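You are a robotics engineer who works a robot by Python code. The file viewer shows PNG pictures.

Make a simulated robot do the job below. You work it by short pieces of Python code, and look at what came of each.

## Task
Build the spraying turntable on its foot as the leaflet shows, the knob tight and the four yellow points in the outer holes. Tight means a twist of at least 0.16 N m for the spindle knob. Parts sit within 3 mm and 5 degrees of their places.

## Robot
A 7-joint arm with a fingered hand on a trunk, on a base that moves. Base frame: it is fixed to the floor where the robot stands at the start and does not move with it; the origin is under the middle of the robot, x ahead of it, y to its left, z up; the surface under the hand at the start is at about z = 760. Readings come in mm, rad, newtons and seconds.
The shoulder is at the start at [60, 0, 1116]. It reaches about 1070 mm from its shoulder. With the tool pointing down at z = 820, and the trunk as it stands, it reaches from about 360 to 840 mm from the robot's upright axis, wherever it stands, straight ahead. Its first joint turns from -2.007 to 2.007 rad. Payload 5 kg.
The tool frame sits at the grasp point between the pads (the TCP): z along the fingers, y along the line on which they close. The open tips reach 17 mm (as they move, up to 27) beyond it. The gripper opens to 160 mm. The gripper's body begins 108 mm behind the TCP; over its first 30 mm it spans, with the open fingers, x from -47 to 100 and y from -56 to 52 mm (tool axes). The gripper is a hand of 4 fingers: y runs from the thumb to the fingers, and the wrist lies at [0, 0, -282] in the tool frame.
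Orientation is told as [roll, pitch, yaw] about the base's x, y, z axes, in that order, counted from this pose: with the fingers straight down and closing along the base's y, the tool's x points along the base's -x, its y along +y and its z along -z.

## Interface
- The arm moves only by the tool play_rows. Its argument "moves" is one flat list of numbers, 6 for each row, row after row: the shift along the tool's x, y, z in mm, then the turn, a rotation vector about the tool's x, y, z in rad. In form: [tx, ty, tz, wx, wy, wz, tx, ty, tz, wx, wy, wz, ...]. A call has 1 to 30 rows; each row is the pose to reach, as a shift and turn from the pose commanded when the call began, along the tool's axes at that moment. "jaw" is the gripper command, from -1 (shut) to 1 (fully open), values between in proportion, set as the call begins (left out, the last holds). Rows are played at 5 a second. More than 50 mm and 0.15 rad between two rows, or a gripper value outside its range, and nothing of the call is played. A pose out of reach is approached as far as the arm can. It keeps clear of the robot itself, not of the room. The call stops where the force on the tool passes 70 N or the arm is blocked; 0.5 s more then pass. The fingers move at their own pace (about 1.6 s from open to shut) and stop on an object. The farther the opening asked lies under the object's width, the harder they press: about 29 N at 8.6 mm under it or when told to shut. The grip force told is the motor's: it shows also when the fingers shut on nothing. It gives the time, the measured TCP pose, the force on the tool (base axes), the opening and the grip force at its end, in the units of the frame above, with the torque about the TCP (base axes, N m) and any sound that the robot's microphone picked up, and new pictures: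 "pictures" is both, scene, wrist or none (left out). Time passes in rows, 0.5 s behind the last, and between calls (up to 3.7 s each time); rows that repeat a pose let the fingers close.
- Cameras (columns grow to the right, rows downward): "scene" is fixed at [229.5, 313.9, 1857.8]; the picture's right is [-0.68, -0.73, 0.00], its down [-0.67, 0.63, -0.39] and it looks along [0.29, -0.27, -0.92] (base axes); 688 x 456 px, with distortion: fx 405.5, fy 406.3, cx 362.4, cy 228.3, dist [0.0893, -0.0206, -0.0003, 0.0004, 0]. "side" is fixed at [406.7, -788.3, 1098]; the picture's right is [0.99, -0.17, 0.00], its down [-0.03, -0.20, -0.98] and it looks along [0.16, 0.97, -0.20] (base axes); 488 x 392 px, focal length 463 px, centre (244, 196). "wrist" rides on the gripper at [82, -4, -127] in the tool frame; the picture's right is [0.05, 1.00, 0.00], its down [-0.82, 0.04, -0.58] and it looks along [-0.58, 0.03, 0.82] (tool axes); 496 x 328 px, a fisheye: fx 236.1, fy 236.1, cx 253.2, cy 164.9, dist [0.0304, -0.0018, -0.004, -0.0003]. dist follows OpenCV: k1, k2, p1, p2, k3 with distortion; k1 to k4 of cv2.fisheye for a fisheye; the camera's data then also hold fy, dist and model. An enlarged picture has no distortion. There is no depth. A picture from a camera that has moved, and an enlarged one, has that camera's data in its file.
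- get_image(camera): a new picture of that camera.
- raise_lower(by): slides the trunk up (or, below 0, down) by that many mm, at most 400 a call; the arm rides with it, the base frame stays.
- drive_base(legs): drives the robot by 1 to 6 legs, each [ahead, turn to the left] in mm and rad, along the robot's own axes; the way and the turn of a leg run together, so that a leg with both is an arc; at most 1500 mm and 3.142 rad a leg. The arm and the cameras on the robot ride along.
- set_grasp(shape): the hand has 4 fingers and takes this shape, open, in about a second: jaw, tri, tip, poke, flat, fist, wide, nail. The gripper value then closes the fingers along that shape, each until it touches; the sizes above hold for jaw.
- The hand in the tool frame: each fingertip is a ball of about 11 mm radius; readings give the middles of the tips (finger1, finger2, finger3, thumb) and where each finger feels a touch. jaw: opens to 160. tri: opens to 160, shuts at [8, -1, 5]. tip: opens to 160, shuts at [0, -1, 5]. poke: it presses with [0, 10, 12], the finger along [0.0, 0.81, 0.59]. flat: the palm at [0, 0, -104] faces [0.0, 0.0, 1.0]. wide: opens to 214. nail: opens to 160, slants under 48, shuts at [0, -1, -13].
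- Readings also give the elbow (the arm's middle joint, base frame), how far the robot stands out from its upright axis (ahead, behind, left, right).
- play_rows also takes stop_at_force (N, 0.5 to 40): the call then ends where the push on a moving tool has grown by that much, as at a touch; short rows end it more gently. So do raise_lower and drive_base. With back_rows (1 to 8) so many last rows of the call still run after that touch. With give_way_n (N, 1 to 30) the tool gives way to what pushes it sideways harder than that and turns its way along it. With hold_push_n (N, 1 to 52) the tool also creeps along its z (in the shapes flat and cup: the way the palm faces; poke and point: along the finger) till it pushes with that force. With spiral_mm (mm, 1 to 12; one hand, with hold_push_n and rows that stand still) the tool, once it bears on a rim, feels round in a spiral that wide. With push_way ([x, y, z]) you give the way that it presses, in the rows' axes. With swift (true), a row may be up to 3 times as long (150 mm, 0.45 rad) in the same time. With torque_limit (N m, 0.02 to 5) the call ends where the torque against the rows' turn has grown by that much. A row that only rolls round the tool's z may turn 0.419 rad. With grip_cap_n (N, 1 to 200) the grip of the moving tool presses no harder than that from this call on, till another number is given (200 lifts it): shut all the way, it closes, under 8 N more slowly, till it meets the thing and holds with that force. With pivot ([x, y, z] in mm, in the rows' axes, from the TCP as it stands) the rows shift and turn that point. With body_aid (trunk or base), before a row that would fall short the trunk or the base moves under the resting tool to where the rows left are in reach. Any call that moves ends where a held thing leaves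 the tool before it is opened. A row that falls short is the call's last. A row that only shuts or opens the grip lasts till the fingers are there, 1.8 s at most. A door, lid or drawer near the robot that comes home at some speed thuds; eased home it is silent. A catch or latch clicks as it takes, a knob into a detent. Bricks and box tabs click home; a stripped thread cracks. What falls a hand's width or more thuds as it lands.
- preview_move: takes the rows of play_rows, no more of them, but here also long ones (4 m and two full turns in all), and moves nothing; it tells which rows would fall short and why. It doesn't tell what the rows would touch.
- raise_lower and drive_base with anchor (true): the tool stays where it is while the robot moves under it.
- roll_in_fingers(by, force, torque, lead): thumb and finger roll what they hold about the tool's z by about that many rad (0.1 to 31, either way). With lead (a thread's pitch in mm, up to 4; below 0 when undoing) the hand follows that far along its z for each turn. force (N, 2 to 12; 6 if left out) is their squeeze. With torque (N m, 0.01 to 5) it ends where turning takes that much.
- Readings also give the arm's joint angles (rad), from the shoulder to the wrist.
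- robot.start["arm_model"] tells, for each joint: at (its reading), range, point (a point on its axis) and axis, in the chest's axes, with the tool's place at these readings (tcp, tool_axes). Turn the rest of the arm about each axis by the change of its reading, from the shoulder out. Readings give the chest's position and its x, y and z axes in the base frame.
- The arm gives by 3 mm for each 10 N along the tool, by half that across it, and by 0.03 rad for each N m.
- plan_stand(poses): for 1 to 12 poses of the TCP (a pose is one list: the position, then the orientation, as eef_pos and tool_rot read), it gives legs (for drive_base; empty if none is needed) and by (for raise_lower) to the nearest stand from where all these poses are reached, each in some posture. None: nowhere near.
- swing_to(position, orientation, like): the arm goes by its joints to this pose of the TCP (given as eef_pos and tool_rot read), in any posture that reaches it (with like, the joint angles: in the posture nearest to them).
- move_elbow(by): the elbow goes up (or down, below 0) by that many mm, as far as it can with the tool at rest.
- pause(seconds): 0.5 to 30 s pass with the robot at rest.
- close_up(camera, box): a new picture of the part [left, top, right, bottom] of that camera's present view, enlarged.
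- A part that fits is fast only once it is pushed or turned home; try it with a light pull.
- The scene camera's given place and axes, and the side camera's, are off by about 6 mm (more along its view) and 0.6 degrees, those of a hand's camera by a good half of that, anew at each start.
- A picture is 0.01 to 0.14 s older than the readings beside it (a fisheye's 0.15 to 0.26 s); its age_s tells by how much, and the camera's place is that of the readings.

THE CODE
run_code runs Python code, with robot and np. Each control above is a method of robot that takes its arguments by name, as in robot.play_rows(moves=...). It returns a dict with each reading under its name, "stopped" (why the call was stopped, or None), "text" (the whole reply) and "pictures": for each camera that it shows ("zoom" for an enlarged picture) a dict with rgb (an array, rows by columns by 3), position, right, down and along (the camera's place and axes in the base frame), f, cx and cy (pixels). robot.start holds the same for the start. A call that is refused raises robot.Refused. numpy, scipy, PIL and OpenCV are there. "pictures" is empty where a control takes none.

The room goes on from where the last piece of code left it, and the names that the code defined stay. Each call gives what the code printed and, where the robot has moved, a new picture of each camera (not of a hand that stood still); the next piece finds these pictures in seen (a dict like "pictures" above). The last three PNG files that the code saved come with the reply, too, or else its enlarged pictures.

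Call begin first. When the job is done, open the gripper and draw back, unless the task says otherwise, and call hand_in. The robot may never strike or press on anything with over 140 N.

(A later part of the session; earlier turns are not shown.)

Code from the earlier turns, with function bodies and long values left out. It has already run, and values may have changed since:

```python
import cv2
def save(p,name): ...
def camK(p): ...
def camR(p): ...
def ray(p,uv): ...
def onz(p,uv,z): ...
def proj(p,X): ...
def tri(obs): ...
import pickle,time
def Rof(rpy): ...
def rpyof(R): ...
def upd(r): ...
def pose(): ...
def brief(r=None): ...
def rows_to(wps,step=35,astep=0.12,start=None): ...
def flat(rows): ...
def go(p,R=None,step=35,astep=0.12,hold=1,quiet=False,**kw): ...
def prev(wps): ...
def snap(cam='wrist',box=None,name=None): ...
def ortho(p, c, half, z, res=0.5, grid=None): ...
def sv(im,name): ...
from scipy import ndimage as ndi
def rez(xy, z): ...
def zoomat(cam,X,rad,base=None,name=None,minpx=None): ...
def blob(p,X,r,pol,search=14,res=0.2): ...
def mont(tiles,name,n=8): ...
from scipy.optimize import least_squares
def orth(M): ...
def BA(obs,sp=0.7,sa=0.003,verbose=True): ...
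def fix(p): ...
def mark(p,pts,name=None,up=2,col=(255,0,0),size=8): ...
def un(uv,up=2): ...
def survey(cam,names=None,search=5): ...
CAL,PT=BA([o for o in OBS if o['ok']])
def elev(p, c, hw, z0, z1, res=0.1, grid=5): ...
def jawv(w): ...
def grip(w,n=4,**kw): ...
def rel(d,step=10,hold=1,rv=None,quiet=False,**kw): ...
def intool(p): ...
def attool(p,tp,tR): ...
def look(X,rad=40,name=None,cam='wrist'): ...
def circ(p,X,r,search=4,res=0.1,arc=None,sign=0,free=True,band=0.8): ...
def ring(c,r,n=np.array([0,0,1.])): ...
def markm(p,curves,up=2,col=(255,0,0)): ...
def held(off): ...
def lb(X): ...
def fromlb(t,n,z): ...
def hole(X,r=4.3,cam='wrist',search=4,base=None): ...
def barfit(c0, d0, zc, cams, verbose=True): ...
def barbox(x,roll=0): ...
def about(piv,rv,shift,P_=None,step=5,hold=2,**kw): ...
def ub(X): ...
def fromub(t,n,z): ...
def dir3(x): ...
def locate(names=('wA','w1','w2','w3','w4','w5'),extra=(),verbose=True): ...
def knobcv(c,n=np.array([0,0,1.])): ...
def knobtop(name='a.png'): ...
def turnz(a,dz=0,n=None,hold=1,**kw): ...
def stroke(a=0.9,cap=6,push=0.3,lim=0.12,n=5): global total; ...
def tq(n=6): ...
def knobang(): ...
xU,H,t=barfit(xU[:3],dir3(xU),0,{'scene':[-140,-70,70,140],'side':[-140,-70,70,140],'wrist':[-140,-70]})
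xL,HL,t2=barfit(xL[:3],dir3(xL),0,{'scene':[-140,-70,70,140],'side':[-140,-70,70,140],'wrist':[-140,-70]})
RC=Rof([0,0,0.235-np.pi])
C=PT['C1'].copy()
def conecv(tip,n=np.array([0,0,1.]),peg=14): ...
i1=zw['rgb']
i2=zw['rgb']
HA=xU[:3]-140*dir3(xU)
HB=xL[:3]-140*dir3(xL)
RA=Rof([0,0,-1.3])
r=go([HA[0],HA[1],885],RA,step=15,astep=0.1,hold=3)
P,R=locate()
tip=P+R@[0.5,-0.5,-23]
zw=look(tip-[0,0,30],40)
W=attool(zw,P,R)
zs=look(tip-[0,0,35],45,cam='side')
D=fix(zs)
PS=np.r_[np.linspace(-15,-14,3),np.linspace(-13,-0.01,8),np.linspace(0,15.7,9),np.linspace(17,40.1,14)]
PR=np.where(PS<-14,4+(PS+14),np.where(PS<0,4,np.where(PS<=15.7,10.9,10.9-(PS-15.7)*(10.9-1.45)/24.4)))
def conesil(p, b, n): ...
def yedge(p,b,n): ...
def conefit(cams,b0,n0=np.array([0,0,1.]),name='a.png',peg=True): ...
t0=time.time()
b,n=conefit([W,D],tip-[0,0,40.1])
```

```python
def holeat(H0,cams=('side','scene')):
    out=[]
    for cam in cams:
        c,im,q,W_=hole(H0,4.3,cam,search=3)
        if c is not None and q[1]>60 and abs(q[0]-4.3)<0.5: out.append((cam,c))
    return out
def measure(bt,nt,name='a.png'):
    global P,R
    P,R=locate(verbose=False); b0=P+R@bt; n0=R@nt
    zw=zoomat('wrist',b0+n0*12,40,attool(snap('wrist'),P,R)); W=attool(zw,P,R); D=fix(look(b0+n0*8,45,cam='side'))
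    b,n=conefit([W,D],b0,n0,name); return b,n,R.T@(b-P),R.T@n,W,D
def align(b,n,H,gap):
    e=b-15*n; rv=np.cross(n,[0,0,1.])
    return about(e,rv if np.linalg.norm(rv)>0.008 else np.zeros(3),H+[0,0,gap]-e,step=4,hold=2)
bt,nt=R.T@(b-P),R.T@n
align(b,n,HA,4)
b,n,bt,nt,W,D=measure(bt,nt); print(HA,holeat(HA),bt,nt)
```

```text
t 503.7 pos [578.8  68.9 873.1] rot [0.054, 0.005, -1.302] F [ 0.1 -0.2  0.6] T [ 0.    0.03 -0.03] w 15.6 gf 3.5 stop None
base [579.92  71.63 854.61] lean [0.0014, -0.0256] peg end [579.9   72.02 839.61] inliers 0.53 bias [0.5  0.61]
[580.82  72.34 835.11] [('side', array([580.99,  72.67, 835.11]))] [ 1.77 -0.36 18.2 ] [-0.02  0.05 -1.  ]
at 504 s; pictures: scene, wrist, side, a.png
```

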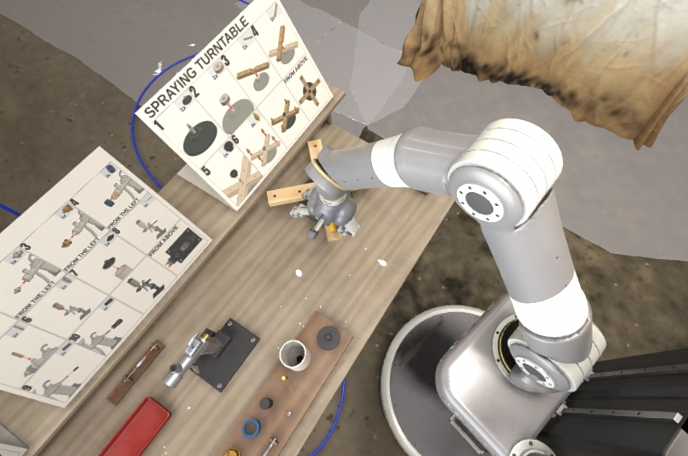

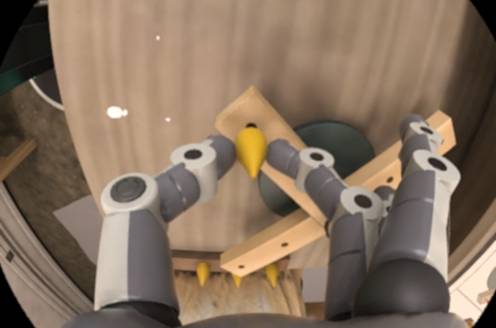

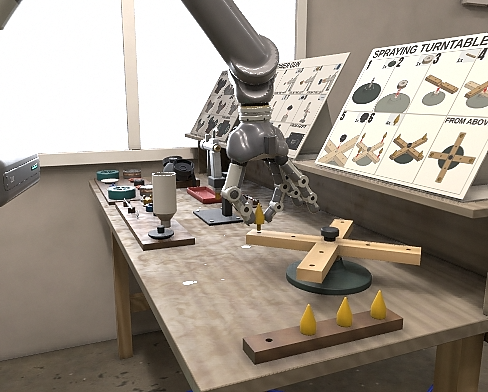

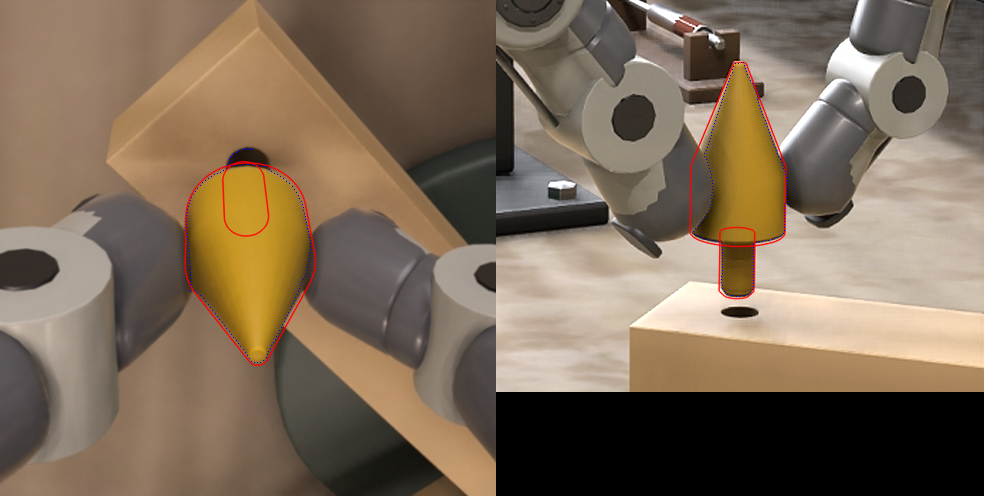

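```python
SH=dict(h=39.3,c=14.8,r=10.95,rt=1.4,p=15.0)
def sil(p,b,n,sh):
    body=np.vstack([proj(p,ring(b+n*s,r,n)[:-1]) for s,r in ((0,sh['r']),(sh['c'],sh['r']),(sh['h'],sh['rt']))]).astype(np.float32)
    peg=np.vstack([proj(p,ring(b+n*s,r,n)[:-1]) for s,r in ((0,4),(-sh['p']+1,4),(-sh['p'],3))]).astype(np.float32)
    return [cv2.convexHull(body),cv2.convexHull(peg)]
def edges(p,b,n,sh,band,peg):
    im=cv2.GaussianBlur(p['rgb'].astype(np.float32),(0,0),0.7); s=((b-p['position'])@p['along'])/p['f']; hs=sil(p,b,n,sh); E=[]
    for k,h in enumerate(hs[:2 if peg else 1]):
        q=h[:,0,:].astype(float); q=np.vstack([q,q[:1]]); L=np.r_[0,np.cumsum(np.linalg.norm(np.diff(q,axis=0),axis=1))]; c=q.mean(0)
        for l in np.arange(0,L[-1],0.7/s):
            f=lambda l:np.array([np.interp(l%L[-1],L,q[:,0]),np.interp(l%L[-1],L,q[:,1])])
            a=f(l); t=f(l+1.5)-f(l-1.5); nn=np.array([t[1],-t[0]])/np.linalg.norm(t); nn*=np.sign(nn@(a-c))
            if (peg or k==1) and cv2.pointPolygonTest(hs[1-k],(float(a[0]),float(a[1])),True)*s>-0.4: continue
            ts=np.arange(-band/s-2,band/s+2,0.2); pts=a+ts[:,None]*nn
            v=np.stack([ndi.map_coordinates(im[...,j],[pts[:,1],pts[:,0]],order=1,mode='nearest') for j in range(3)],1)
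            rin=v[0,2]/(v[0,0]+1); rout=v[-1,2]/(v[-1,0]+1)
            if rin>0.45 or rout<rin+0.12: continue
            g=np.linalg.norm(np.gradient(v,axis=0),axis=1); j=g.argmax()
            if 2<j<len(ts)-3 and g[j]>0.8:
                w=np.clip(g-0.6*g[j],0,None)*(np.abs(ts-ts[j])<2.5); E.append((a+nn*(w@ts/w.sum()),k))
    return E,s
def conefit(cams,b0,n0=np.array([0,0,1.]),name='a.png',peg=True,shape=False):
    keys=list(SH) if shape else []
    def un_(x):
        n=np.array([x[3],x[4],1.]); sh=dict(SH); sh.update(zip(keys,x[5:])); return x[:3],n/np.linalg.norm(n),sh
    x=np.r_[b0,n0[0]/n0[2],n0[1]/n0[2],[SH[k] for k in keys]]
    for band,fs in ((2.5,0.6),(1.2,0.2),(0.7,0.1)):
        b,n,sh=un_(x); E=[edges(p,b,n,sh,band,peg and p['cam']=='side') for p in cams]
        def res(x):
            b,n,sh=un_(x); out=[]
            for p,(e,s) in zip(cams,E):
                hs=sil(p,b,n,sh); out+=[cv2.pointPolygonTest(hs[k],(float(u[0]),float(u[1])),True)*s for u,k in e]
            return np.array(out)
        def jac(x):
            f0=res(x); st_=[.03,.03,.03,.001,.001]+[.03]*len(keys); return np.array([(res(x+np.eye(len(x))[i]*st_[i])-f0)/st_[i] for i in range(len(x))]).T
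        x=least_squares(res,x,jac=jac,loss='cauchy',f_scale=fs,x_scale=[1,1,1,.03,.03]+[1]*len(keys),max_nfev=20).x
    b,n,sh=un_(x); r_=res(x); ims=[]
    for p,(e,s) in zip(cams,E):
        im=p['rgb'].astype(np.uint8).copy()
        for h in sil(p,b,n,sh): cv2.polylines(im,[np.round(h*8).astype(np.int32)],True,(255,0,0),1,cv2.LINE_AA,3)
        for u,k in e: cv2.circle(im,(int(round(u[0])),int(round(u[1]))),1,(0,0,255),-1)
        ims.append(np.pad(im,((0,496-im.shape[0]),(0,0),(0,0))))
    if name: sv(np.hstack(ims),name)
    print('base',b,'lean',np.round(n[:2],4).tolist(),'peg end',b-15*n,'inliers',round((np.abs(r_)<0.2).mean(),2),len(r_),{k:round(float(v),2) for k,v in sh.items()} if shape else '')
    if shape: SH.update(sh)
    return b,n
b,n=conefit([W,D],b,n,shape=True)
```

```text
base [579.95  70.87 855.07] lean [-0.0039, 0.0058] peg end [580.01  70.78 840.07] inliers 0.86 266 {'h': 39.88, 'c': 13.82, 'r': 10.89, 'rt': 1.24, 'p': 14.83}
at 504 s; pictures: a.png
```

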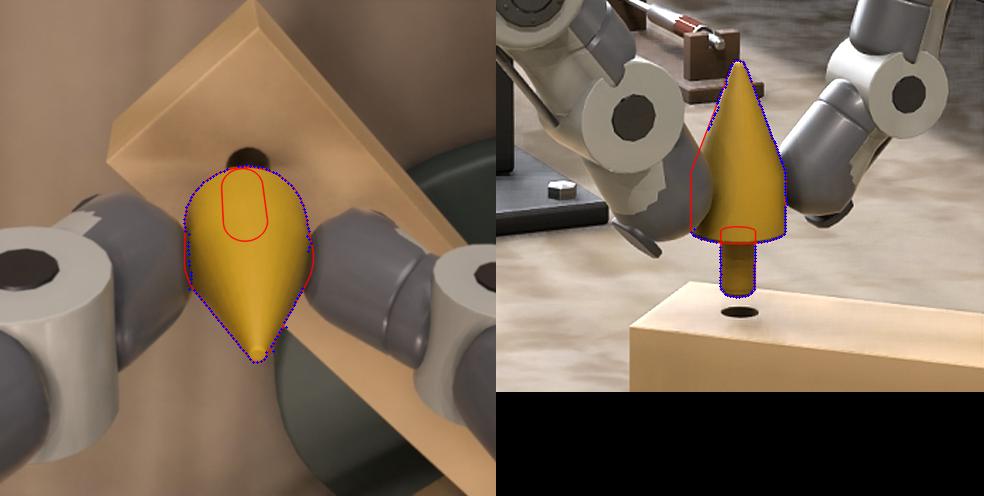

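```python
SH.update(h=39.9,c=13.9,r=10.9,rt=1.25,p=14.85)
def holerel(H0,W,D):
    a=np.arctan2(R[1,0],R[0,0])
    zw=attool(zoomat('wrist',H0,14,attool(snap('wrist'),P,R)),P,R)
    cw_,im,q=circ(zw,H0,4.3,search=2,arc=(a-1.15,a+1.15),free=False,sign=1)
    cs_,im2,q2,Ds=hole(H0,4.3,'side',search=2.5)
    print('hole wrist',cw_,q,'side',cs_,q2)
    return cw_,cs_
cw_,cs_=holerel(HA,W,D)
H=np.array([(cw_[0]+cs_[0])/2,0.7*cw_[1]+0.3*cs_[1],HA[2]])
bt,nt=R.T@(b-P),R.T@n
align(b,n,H,2.5)
b,n,bt,nt,W,D=measure(bt,nt); print(H,bt,nt)
```

```text
hole wrist [581.07  72.39 835.11] (4.3, 90) side [580.99  72.68 835.11] (np.float64(4.25), 80)
t 504.4 pos [580.3  70.2 869.7] rot [0.054, 0.005, -1.3] F [ 0.2  0.3 -0.3] T [-0.01  0.03  0.01] w 15.6 gf 3.7 stop None
base [581.09  72.61 852.46] lean [-0.0037, 0.0083] peg end [581.15  72.49 837.46] inliers 0.85 261 
[581.03  72.48 835.11] [ 1.27 -0.55 17.46] [ 0.01  0.05 -1.  ]
at 504 s; pictures: scene, wrist, side, a.png
```

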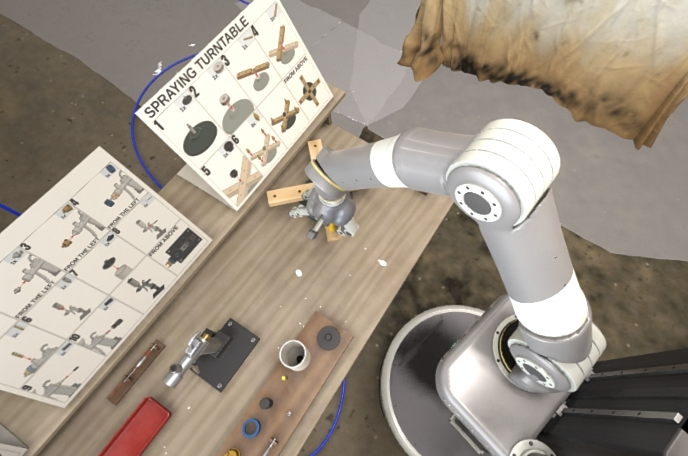

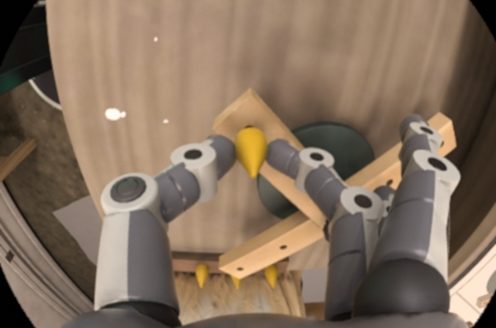

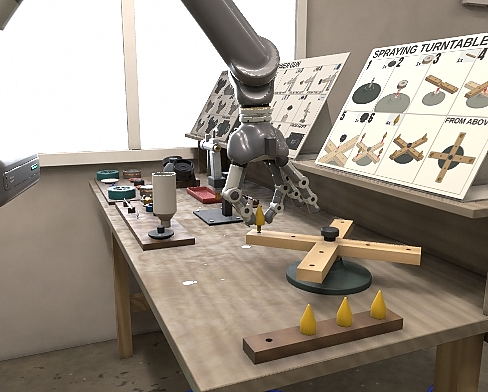

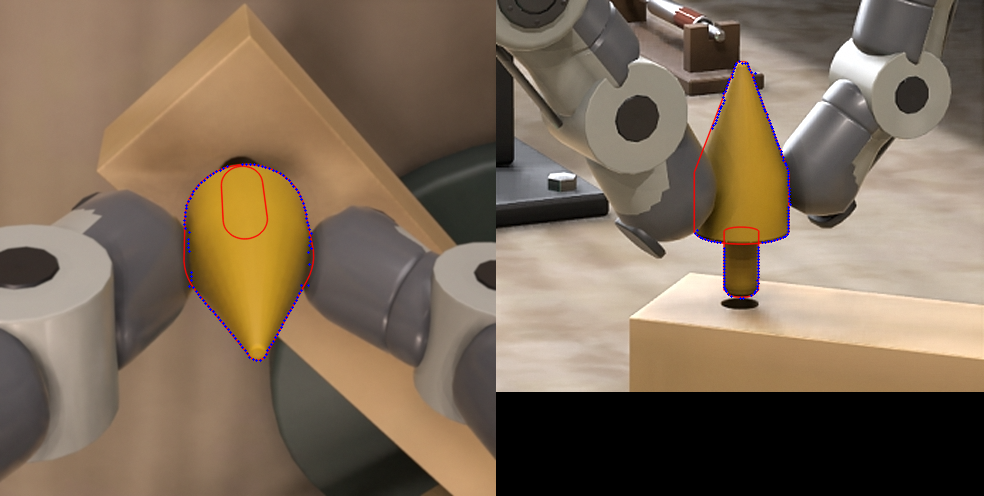

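```python
r=rel([0,0,-7],step=0.7,stop_at_force=3,hold=2); print(r.get('mean force'))
b,n,bt,nt,W,D=measure(bt,nt); print(bt,nt)
if not r['stopped'] and b[2]<847:
    r=rel([0,0,H[2]-b[2]-0.5],step=0.8,stop_at_force=3,hold=2); print(r.get('mean force'),r.get('touch'))
    b,n,bt,nt,W,D=measure(bt,nt); print(bt,nt)
```

```text
t 507.0 pos [580.2  70.9 861. ] rot [0.054, 0.005, -1.3] F [-0.2 -0.6 -0.3] T [-0.02 -0.02  0.01] w 15.6 gf 3.5 stop None
[0.05, -0.41, 0.33]
base [581.44  72.91 844.42] lean [-0.0029, 0.0095] peg end [581.48  72.77 829.42] inliers 0.81 245 
[ 1.36 -0.58 17.33] [ 0.01  0.05 -1.  ]
t 510.2 pos [581.   70.3 853.1] rot [0.054, 0.006, -1.3] F [-0.4  0.1  0.4] T [ 0.01 -0.01  0.01] w 16.2 gf 4.1 stop None
[-0.41, 0.5, 0.29] [None, [2.6, 10.9, 5.8], None, [2.4, -12.7, 6.3]]
base [581.24  72.23 835.51] lean [-0.0104, -0.0117] peg end [581.4   72.41 820.51] inliers 0.78 242 
[ 1.26 -0.91 17.64] [-0.    0.04 -1.  ]
at 510 s; pictures: scene, wrist, side, a.png
```

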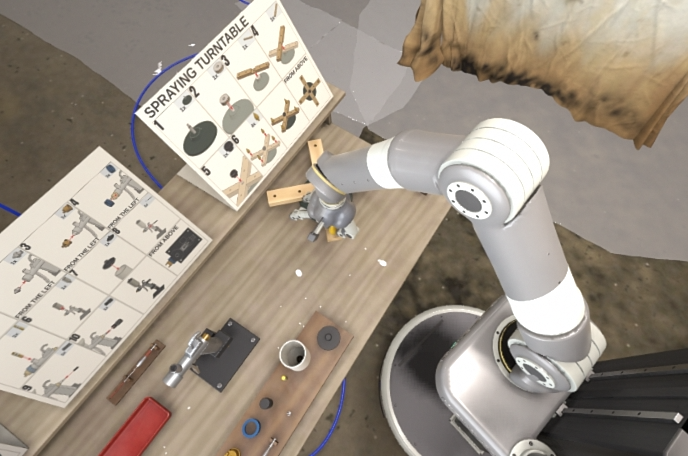

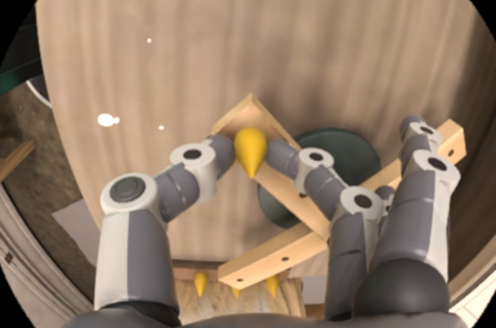

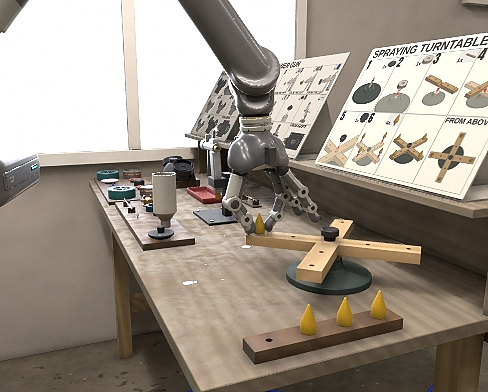

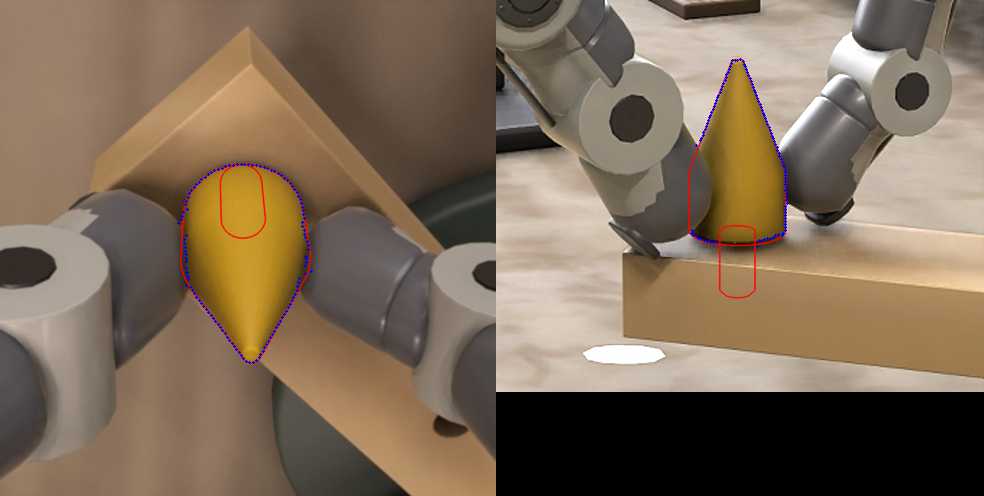

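```python
def release():
    r=upd(robot.play_rows(moves=[0,0,0,0,0,0, 0,0,-0.5,0,0,0, 0,0,-1.2,0,0,0, 0,0,-1.5,0,0,0],jaw=jawv(36))); brief(); print(r.get('touch'))
    r=rel([0,0,48],step=6,hold=1); 
release()
b,n,bt_,nt_,W,D=measure(R.T@(b-P)+R.T@[0,0,-49.5],nt,'b.png')
def pickcone(name,RC,via=None):
    global P,R
    C=PT[name].copy()
    p0=pose()[0]; go([p0[0],p0[1],905],quiet=True,hold=0,jaw=jawv(42))
    go([C[0],C[1],905],RC,quiet=True,step=25,astep=0.1)
    r=go([C[0],C[1],828],RC,step=15,hold=3)
    for zt in (803,797):
        P,R=locate(verbose=False)
        zw=zoomat('wrist',C-[0,0,20],32,attool(snap('wrist'),P,R)); W=attool(zw,P,R)
        rel_=conexy(W,C); T=rel_-R@[-0.3,-0.5,0]; print('P',P,'cone',rel_)
        r=rel([T[0]-P[0],T[1]-P[1],zt-P[2]],step=3 if zt>800 else 1.2,hold=2,stop_at_force=3.5); print(r.get('touch'))
        if r['stopped']: break
    P,R=locate(verbose=False)
    zw=zoomat('wrist',C-[0,0,20],32,attool(snap('wrist'),P,R)); W=attool(zw,P,R); c=conexy(W,C); print('P',P,'cone in tool',R.T@(c-P))
    sv(markm(W,conecv(c,peg=0),1),'a.png'); return c
def conexy(W,C):
    b=np.array([C[0],C[1],779.7]); n=np.array([0,0,1.])
    for band,fs in ((3,0.6),(1,0.15)):
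        e,s=edges(W,b,n,SH,band,False)
        def res(x):
            h=sil(W,np.r_[x,b[2]],n,SH)[0]; return np.array([cv2.pointPolygonTest(h,(float(u[0]),float(u[1])),True)*s for u,k in e])
        jac=lambda x:np.array([(res(x+np.eye(2)[i]*0.03)-res(x))/0.03 for i in range(2)]).T
        b[:2]=least_squares(res,b[:2],jac=jac,loss='cauchy',f_scale=fs,max_nfev=15).x
    return np.array([b[0],b[1],C[2]])
c=pickcone('C2',RC)
```

```text
t 512.1 pos [580.3  71.3 853.6] rot [0.054, 0.005, -1.3] F [-0.6 -0.3  0. ] T [0.02 0.01 0.02] w 37.4 gf 0.1 stop None
None
t 514.2 pos [580.9  70.4 902.4] rot [0.054, 0.005, -1.3] F [ 0.  -0.5 -0.1] T [ 0.02 -0.03 -0.01] w 37.7 gf 0.2 stop None
base [581.16  72.27 835.  ] lean [0.0027, 0.0062] peg end [581.12  72.18 820.  ] inliers 0.92 259 
t 520.6 pos [ 593.  -224.9  827.6] rot [0.0, -0.003, -2.908] F [ 0.9 -0.1  0.3] T [ 0.03 -0.01  0.02] w 43.1 gf 0.0 stop None
P [ 594.74 -223.27  828.4 ] cone [ 592.15 -223.98  819.28]
t 523.0 pos [ 589.8 -225.   803.3] rot [0.0, -0.003, -2.908] F [ 0.3 -0.7  1.1] T [ 0.01 -0.02  0.  ] w 43.1 gf 0.0 stop None
None
P [ 591.69 -225.29  802.68] cone [ 592.07 -223.99  819.28]
t 524.6 pos [ 590.8 -224.9  795.1] rot [0.0, -0.003, -2.908] F [-0.9 -0.4  0.6] T [-0.05 -0.01 -0.03] w 43.1 gf 0.2 stop None
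None
P [ 592.79 -225.33  796.25] cone in tool [  0.08  -0.93 -23.03]
at 525 s; pictures: scene, wrist, side, b.png, a.png
```

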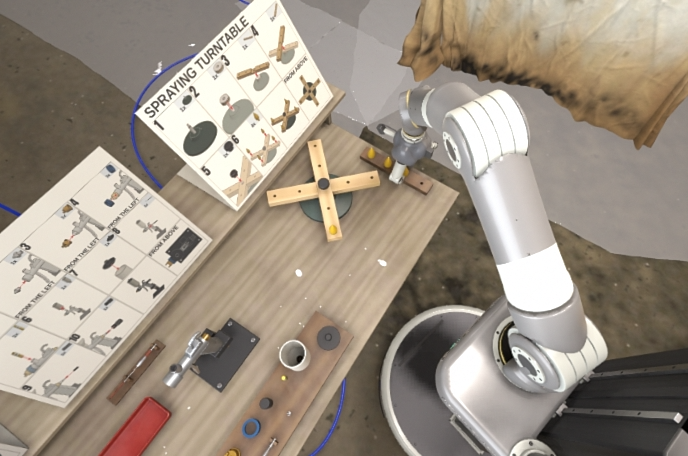

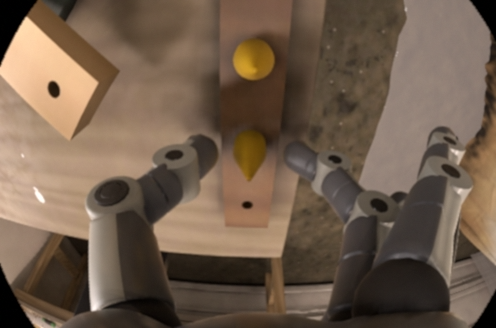

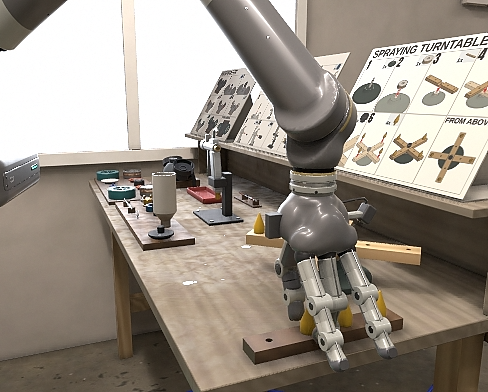

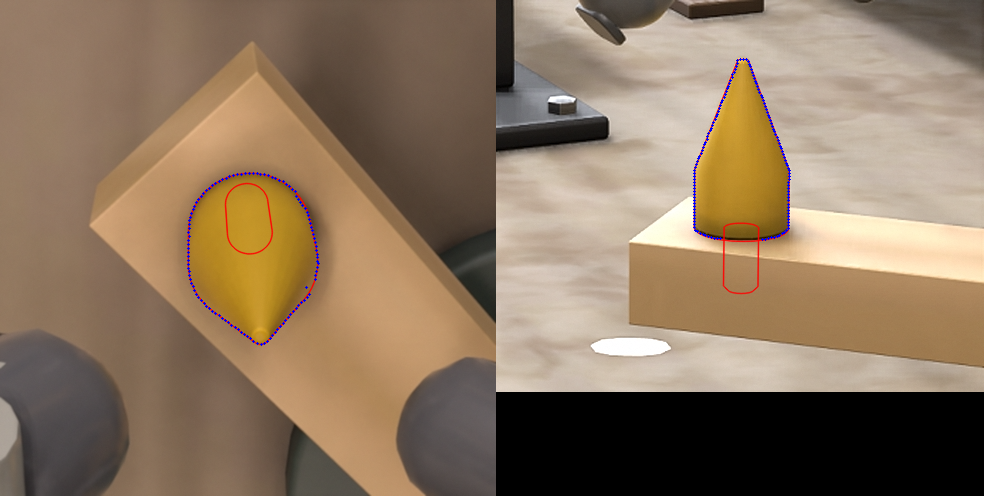

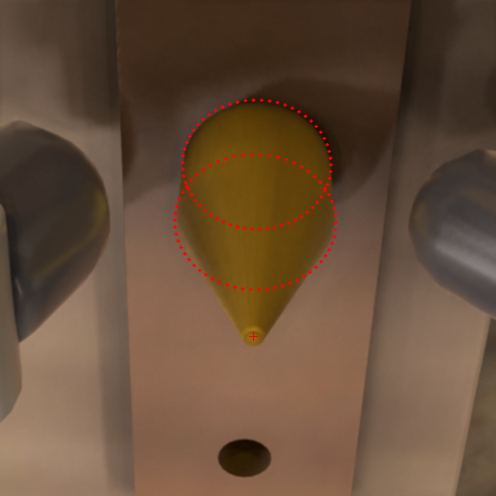

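```python
def liftcone():
    r=grip(8,5,grip_cap_n=8); brief(); print(r.get('touch'))
    r=rel([0,0,24],step=2,hold=1,stop_at_force=6); print(r.get('touch'))
    assert not r['stopped'] and 13<r['grip_width']<21
    rel([0,0,75],step=12,quiet=True)
def hover(H0,RA):
    r=go([H0[0],H0[1],897],RA,step=15,astep=0.1,hold=0,quiet=True)
    r=go([H0[0],H0[1],880],RA,step=8,hold=2); print(r.get('touch'))
    return measure(np.array([0.8,-0.5,17.3]),np.array([0,0.03,-1.]))
rel([0,0.3,0.4],hold=0,quiet=True)
liftcone()
RB=Rof([0,0,-1.6])
b,n,bt,nt,W,D=hover(HB,RB); print(bt,nt)
cw_,cs_=holerel(HB,W,D); print(HB)
```

```text
t 526.8 pos [ 590.7 -225.7  796.2] rot [0.0, -0.003, -2.908] F [ 0.3 -0.4 -0.1] T [-0.02  0.    0.  ] w 19.4 gf 3.7 stop None
[None, [0.9, 11.0, 6.2], None, [1.1, -10.8, 3.9]]
t 529.6 pos [ 591.7 -223.7  820.9] rot [0.002, -0.003, -2.908] F [ 0.3 -0.5 -0.4] T [ 0.   -0.01 -0.01] w 19.4 gf 3.4 stop None
[None, [0.7, 11.8, 5.2], None, [0.5, -11.2, 4.2]]
t 535.9 pos [ 629.1 -119.6  880.4] rot [-0.002, 0.001, -1.596] F [ 0.1  0.3 -0.1] T [-0.01 -0.02  0.01] w 18.9 gf 3.6 stop None
[None, [0.5, 11.2, 6.2], None, [0.9, -11.3, 3.8]]
base [ 630.16 -119.16  864.03] lean [0.0299, -0.0024] peg end [ 629.71 -119.13  849.03] inliers 0.63 245 
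[-0.07  0.09 16.57] [ 0.    0.03 -1.  ]
hole wrist [ 627.89 -120.34  835.22] (4.3, 90) side [ 628.78 -119.25  835.22] (np.float64(4.25), 96)
[ 628.91 -119.43  835.22]
at 536 s; pictures: scene, wrist, side, a.png
```

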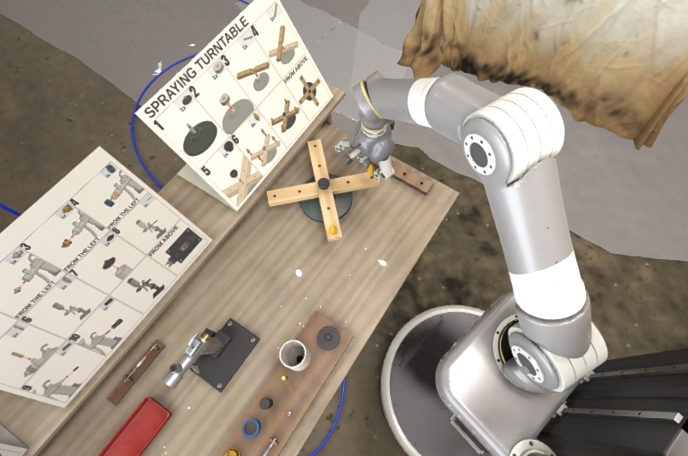

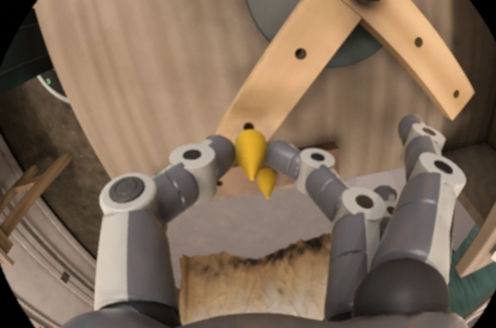

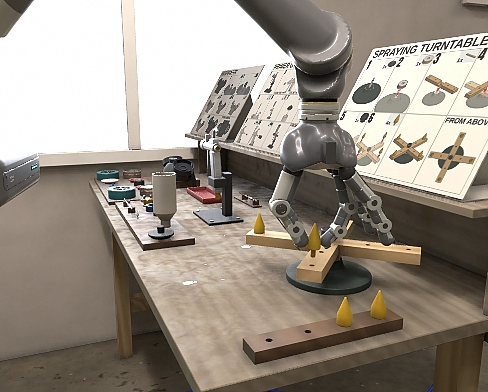

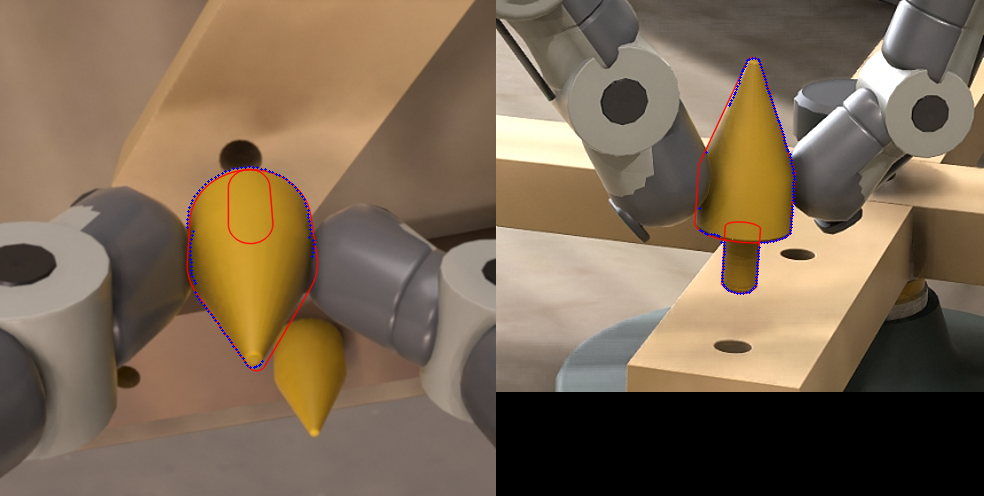

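```python
def crossholes():
    return {f'{nm}{t}':x_[:3]+t*dir3(x_) for nm,x_ in (('U',xU),('L',xL)) for t in (-140,-70,70,140)}
_locate=locate
def locate(names=('wA','w1','w2','w3','w4','w5'),verbose=True):
    tp,tR=pose(); base=attool(snap('wrist'),tp,tR); extra=[]
    for k,X in crossholes().items():
        z=zoomat('wrist',X,16,base)
        if z is None: continue
        q=attool(z,tp,tR)
        try: c,im,qq=circ(q,X,4.3,search=4,sign=1)
        except Exception: continue
        if qq[1]>100 and abs(qq[0]-4.3)<0.25: extra.append((X,z,proj(q,c)[0]))
    return _locate(names,extra,verbose)
xU,_,t=barfit(xU[:3],dir3(xU),0,{'scene':[-70,70,140],'side':[-70,70,140]})
xL,_,t2=barfit(xL[:3],dir3(xL),0,{'scene':[-70,70,140],'side':[-140,-70,70,140]})
HB=xL[:3]-140*dir3(xL)
P,R=locate()
b,n,bt,nt,W,D=measure(bt,nt); print(bt,nt)
cw_,cs_=holerel(HB,W,D); print(HB)
```

```text
bar top middle [700.7    0.64 835.61] hole [700.7    0.64 835.61] heading -0.5368 slope -0.0014 res 0.8 5
bar top middle [700.64   0.49 835.19] hole [700.64   0.49 835.19] heading 1.0306 slope -0.0014 res 0.5 5
located [ 630.96 -118.27  881.25] [-0.0031, 0.0035, -1.5949] ['x', 'x', 'x'] max res 1.4 reading [ 629.1 -119.6  880.4]
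base [ 630.52 -118.35  863.75] lean [0.0295, -0.0007] peg end [ 630.08 -118.34  848.76] inliers 0.81 262 
[-0.15 -0.38 17.5 ] [ 0.    0.03 -1.  ]
hole wrist [ 628.73 -119.62  835.39] (4.3, 90) side [ 628.62 -119.7   835.39] (np.float64(4.25), 92)
[ 628.64 -119.57  835.39]
at 536 s; pictures: a.png
```

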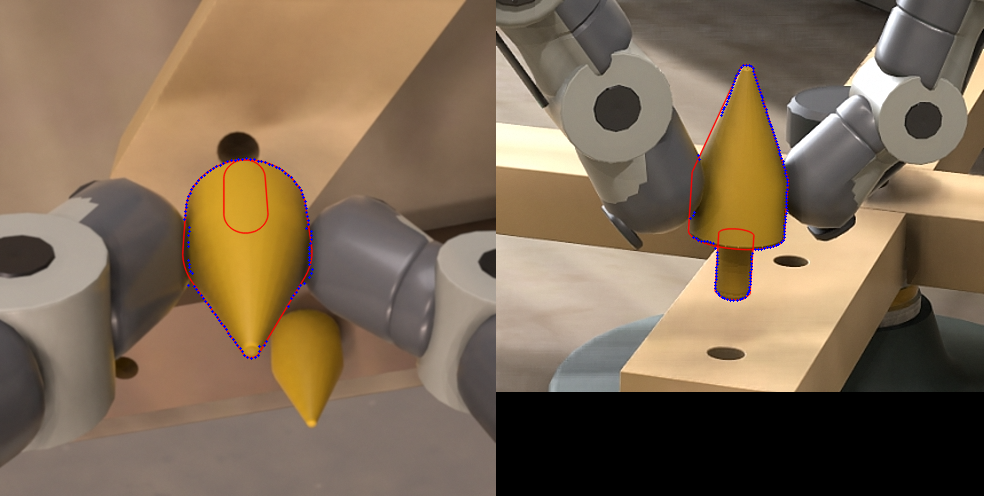

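```python
def insert(H):
    global b,n,bt,nt,W,D
    for gap in (4,2.5,2.5,2.5):
        align(b,n,H,gap)
        b,n,bt,nt,W,D=measure(bt,nt); e=b-15*n
        if np.linalg.norm((e-H)[:2])<0.45 and np.linalg.norm(n[:2])<0.015: break
    else:
        print('not aligned'); return False
    r=rel([0,0,H[2]-e[2]-5],step=0.7,stop_at_force=3,hold=2); print(r.get('mean force'))
    b,n,bt,nt,W,D=measure(bt,nt); print(bt,nt)
    if b[2]>H[2]+12 or np.linalg.norm(n[:2])>0.04: return False
    r=rel([0,0,H[2]-b[2]-0.5],step=0.8,stop_at_force=3,hold=2); print(r.get('mean force'),r.get('touch'))
    b,n,bt,nt,W,D=measure(bt,nt); print(bt,nt)
    return b[2]<H[2]+1.5
ok=insert(HB); print(ok)
```

```text
t 537.0 pos [ 627.1 -121.4  872.4] rot [0.021, 0.005, -1.597] F [ 0.2 -0.4  0.1] T [ 0.    0.   -0.01] w 18.9 gf 4.3 stop None
base [ 627.88 -120.89  854.1 ] lean [0.0063, 0.0019] peg end [ 627.79 -120.92  839.1 ] inliers 0.59 280 
t 537.7 pos [ 627.4 -120.2  868.8] rot [0.021, 0.005, -1.597] F [ 0.5  0.6 -0.3] T [ 0.01  0.05 -0.01] w 18.9 gf 3.4 stop None
base [ 629.07 -119.03  852.71] lean [0.0045, -0.0063] peg end [ 629.   -118.93  837.71] inliers 0.81 280 
t 538.4 pos [ 627.6 -122.2  870.4] rot [0.021, 0.005, -1.597] F [ 0.5  0.8 -0.3] T [-0.01  0.02 -0.06] w 18.9 gf 3.7 stop None
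base [ 628.66 -119.86  853.58] lean [0.003, -0.008] peg end [ 628.62 -119.74  838.58] inliers 0.79 273 
t 541.4 pos [ 628.3 -121.4  861.6] rot [0.021, 0.005, -1.597] F [0.3 0.7 0.3] T [-0.01  0.01  0.02] w 18.9 gf 3.4 stop None
[-0.13, -0.26, 0.01]
base [ 629.03 -119.3   844.84] lean [0.0039, -0.0098] peg end [ 628.97 -119.15  829.84] inliers 0.84 253 
[ 0.01 -0.36 17.41] [-0.    0.03 -1.  ]
t 544.6 pos [ 627.6 -120.3  851.6] rot [0.021, 0.005, -1.597] F [-0.4  0.5  0.5] T [ 0.01  0.04 -0.01] w 18.9 gf 3.6 stop None
[0.07, 0.16, 0.67] [None, [1.3, 11.2, 6.1], None, [-0.1, -12.5, 6.4]]
base [ 628.93 -119.68  834.13] lean [-0.0111, 0.0344] peg end [ 629.1  -120.19  819.14] inliers 0.5 227 
[-0.41 -0.43 17.47] [ 0.04  0.01 -1.  ]
True
at 545 s; pictures: scene, wrist, side, a.png
```

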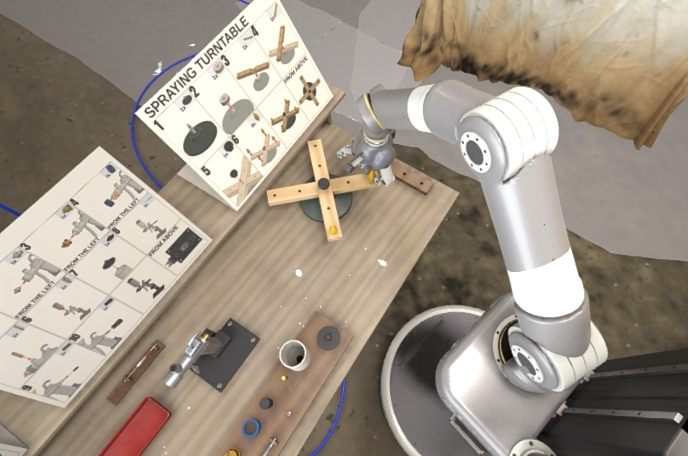

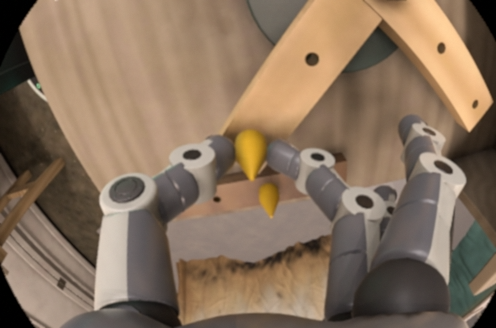

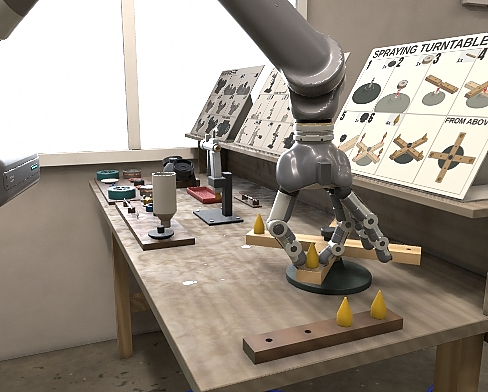

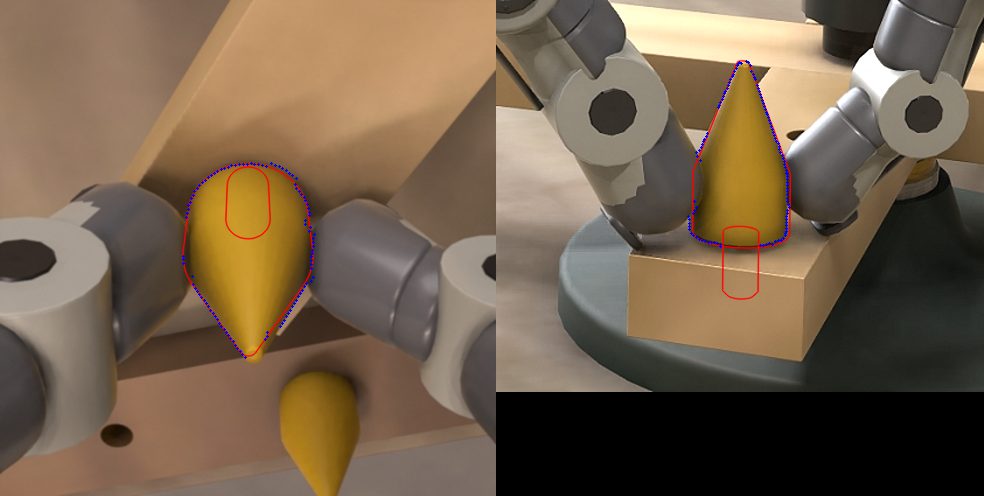

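```python
release()
b,n,bt_,nt_,W,D=measure(R.T@(HB-P)+R.T@[0,0,-49.5],R.T@[0,0,1.],'b.png')
go([590,-90,935],RB,quiet=True)
upd(robot.set_grasp(shape='jaw')); grip(56,2)
xU,_,t=barfit(xU[:3],dir3(xU),0,{'scene':[-70,70,140],'side':[-70,70,140]})
xL,_,t2=barfit(xL[:3],dir3(xL),0,{'scene':[-70,70,140],'side':[-70,70,140]})
AX3=np.array([700.7,0.5,0])
def armpose(al,z,r_=80): return AX3+[r_*np.cos(al),r_*np.sin(al),z],Rof([0,0,al])
al=xL[3]-np.pi
p_,R_=armpose(al,900); go(p_,R_,step=20,quiet=True); r=go(armpose(al,865)[0],R_,step=8,hold=2); print(r['fingertips'])
P,R=locate()
```

```text
t 546.7 pos [ 626.9 -120.6  853.2] rot [0.021, 0.005, -1.597] F [ 0.5  0.5 -0.1] T [ 0.02 -0.01 -0.02] w 35.9 gf 0.0 stop None
None
t 548.7 pos [ 626.8 -121.1  901.2] rot [0.022, 0.004, -1.597] F [ 0.   0.  -1.2] T [ 0.01 -0.03 -0.02] w 35.9 gf 0.1 stop None
base [ 627.93 -118.91  835.48] lean [-0.0032, 0.0022] peg end [ 627.98 -118.94  820.48] inliers 0.7 218 
bar top middle [700.76   0.5  835.35] hole [700.76   0.5  835.35] heading -0.5434 slope 0.0006 res 0.8 6
bar top middle [701.06   0.23 834.42] hole [701.06   0.23 834.42] heading 1.0134 slope -0.0126 res 0.2 4
t 556.3 pos [658.5 -65.5 867. ] rot [0.006, -0.002, -2.125] F [-0.7 -0.2  0.2] T [0.03 0.01 0.  ] w 55.3 gf 0.0 stop None
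[[30.3, 37.7, 6.4], [0.5, 39.5, 6.5], [-29.9, 38.4, 5.6], [-0.1, -40.1, 4.8]]
located [659.43 -64.72 866.91] [0.0061, -0.0028, -2.1233] ['x', 'x', 'x', 'x', 'w4', 'w5'] max res 0.8 reading [658.5 -65.5 867. ]
at 556 s; pictures: scene, wrist, side, b.png
```

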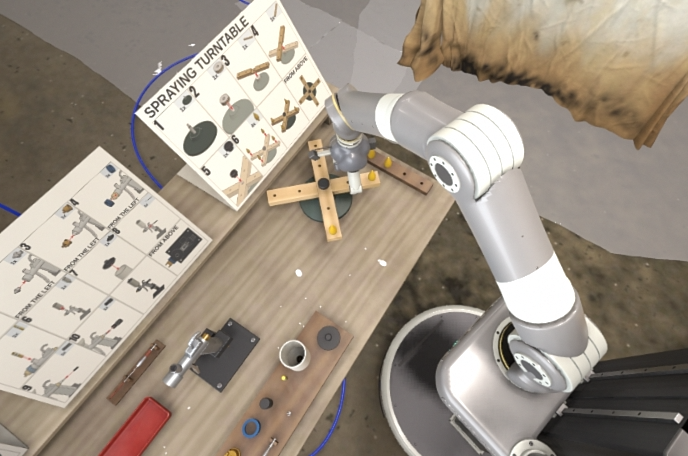

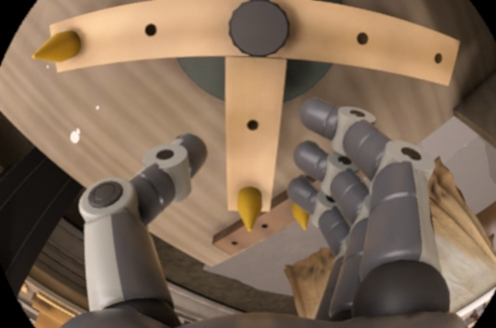

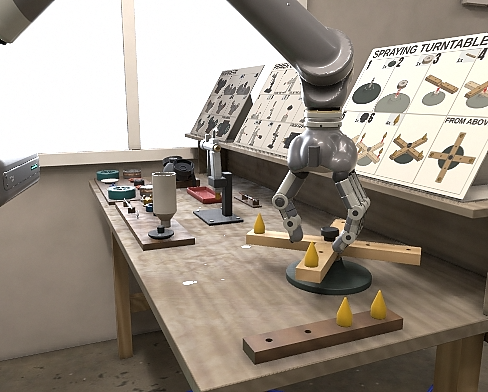

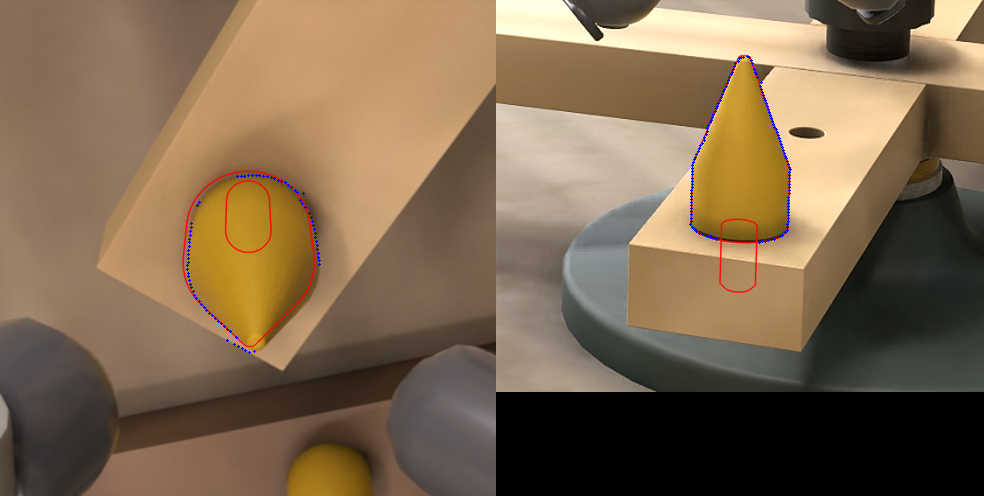

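```python
def quarter(al,da=-np.pi/2):
    global P,R
    T,R_=armpose(al,836); 
    r=go(pose()[0]+T-P,R_,step=3,hold=1,stop_at_force=3)
    if r['stopped']: return False
    grip(47,2)
    p0=pose()[0]; off=p0-T; off*=0.0
    N=27; s=np.linspace(0,1,N+1)[1:]; s=0.5*s+0.5*(0.5-0.5*np.cos(np.pi*s))
    wps=[armpose(al+da*u,836) for u in s]
    rows=rows_to(wps,step=50,astep=0.15,start=(T,R_))
    r=upd(robot.play_rows(moves=flat(rows+[rows[-1]]*2),stop_at_force=5)); brief(); print(r.get('touch'))
    return not r['stopped']
al=1.024-np.pi
ok=quarter(al)
```

```text
t 559.0 pos [656.2 -69.4 834.2] rot [-0.004, -0.003, -2.116] F [ 0.5 -0.1 -0.6] T [-0.01  0.    0.02] w 55.3 gf 0.0 stop None
t 566.4 pos [629.7  40.2 833. ] rot [0.001, -0.009, 2.596] F [-0.3 -0.9  0.3] T [0.02 0.   0.01] w 47.9 gf 0.1 stop None
None
at 566 s; pictures: scene, wrist, side
```

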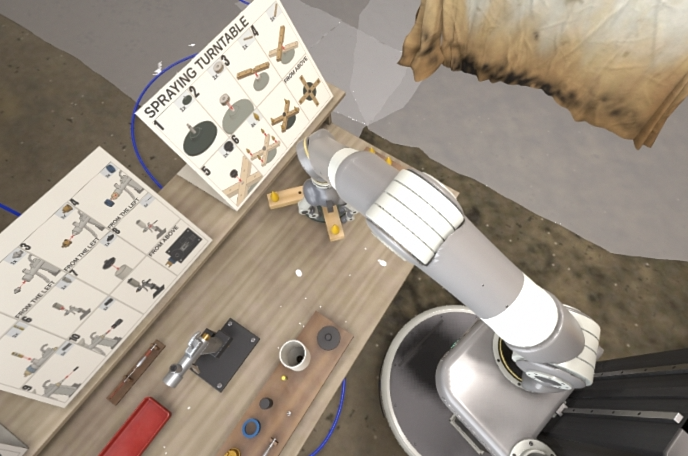

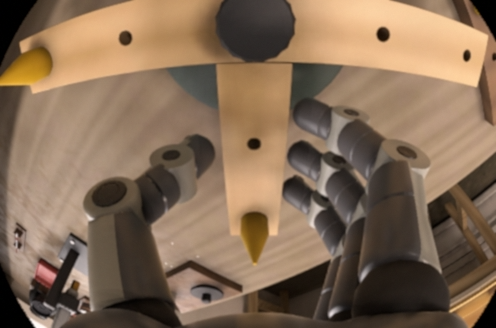

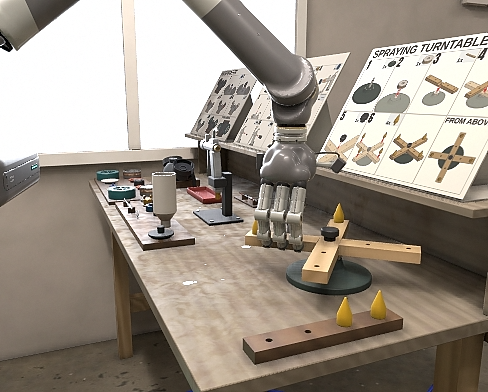

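```python
def refit(dang):
    global xU,xL
    xU=np.r_[AX3[:2],835.2,xU[3]+dang,0]; xL=np.r_[AX3[:2],835.2,xU[3]+np.pi/2,0]
    # coarse heading from the scene camera
    p=fix(snap('scene',[255,125,395,255])); im,xs,ys=ortho(p,AX3,170,835.2,0.5); g=im.astype(float).mean(2); best=[]
    for a in np.arange(-0.2,0.2,0.004):
        pts=np.array([AX3[:2]+r_*np.array([np.cos(xU[3]+a+k*np.pi/2),np.sin(xU[3]+a+k*np.pi/2)]) for k in range(4) for r_ in (70,140)])
        f=lambda o:ndi.map_coordinates(g,[(xs[0]-pts[:,0]-o[0])/0.5,(ys[0]-pts[:,1]-o[1])/0.5],order=1)
        ins=np.mean([f((2.8*np.cos(t),2.8*np.sin(t))) for t in np.arange(8)*np.pi/4],0); out=np.min([f((6*np.cos(t),6*np.sin(t))) for t in np.arange(8)*np.pi/4],0)
        best.append(((out-ins).clip(0).sum(),a))
    a=max(best)[1]; xU[3]+=a; xL[3]+=a; print('coarse',a,max(best)[0])
    xU,_,t=barfit(xU[:3],dir3(xU),0,{'scene':[-140,-70,70,140],'side':[-140,-70,70,140]})
    xL,_,t2=barfit(xL[:3],dir3(xL),0,{'scene':[-140,-70,70,140],'side':[-140,-70,70,140]})
grip(58,2); rel([0,0,72],step=10,quiet=True)
go([590,-10,915],Rof([0,0,-2.9]),step=20,quiet=True); go([570,-80,925],Rof([0,0,-2.1]),step=20,hold=2)
refit(-np.pi/2+0.04)
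al=xU[3]; print(al)
p_,R_=armpose(al,905); go(p_,R_,step=20,quiet=True); r=go(armpose(al,865)[0],R_,step=8,hold=2)
P,R=locate()
ok=quarter(al,-np.pi/2-0.08)
```

```text
t 572.8 pos [569.5 -81.6 926.2] rot [0.007, -0.004, -2.104] F [-0.4  0.3 -0.1] T [-0.02  0.   -0.01] w 58.0 gf 0.1 stop None
coarse 0.012000000000000177 562.5847704248848
bar top middle [700.53   0.47 835.14] hole [700.53   0.47 835.14] heading -2.0531 slope -0.0001 res 0.4 4
bar top middle [700.48   0.57 835.37] hole [700.48   0.57 835.37] heading -0.4963 slope 0.0006 res 0.8 6
-2.0530719327889866
t 575.8 pos [662.8 -70.2 866.8] rot [0.003, 0.002, -2.054] F [-0.6  0.3 -0.2] T [-0.01 -0.01  0.  ] w 58.0 gf 0.0 stop None
located [664.69 -69.38 866.84] [0.0054, 0.0033, -2.0528] ['x', 'x', 'x', 'x', 'x', 'w5'] max res 1.0 reading [662.8 -70.2 866.8]
t 578.4 pos [661.6 -71.4 835.2] rot [0.0, -0.008, -2.052] F [ 0.1 -0.5  0.7] T [ 0.04  0.03 -0.02] w 58.0 gf 0.1 stop None
t 586.1 pos [631.   42.  836.2] rot [0.001, -0.002, 2.582] F [ 0.1 -0.5 -0.3] T [-0.03 -0.04 -0.03] w 48.1 gf 0.0 stop None
None
at 586 s; pictures: scene, wrist, side, 1382_zoom.png, 1384_zoom.png, 1385_zoom.png
```

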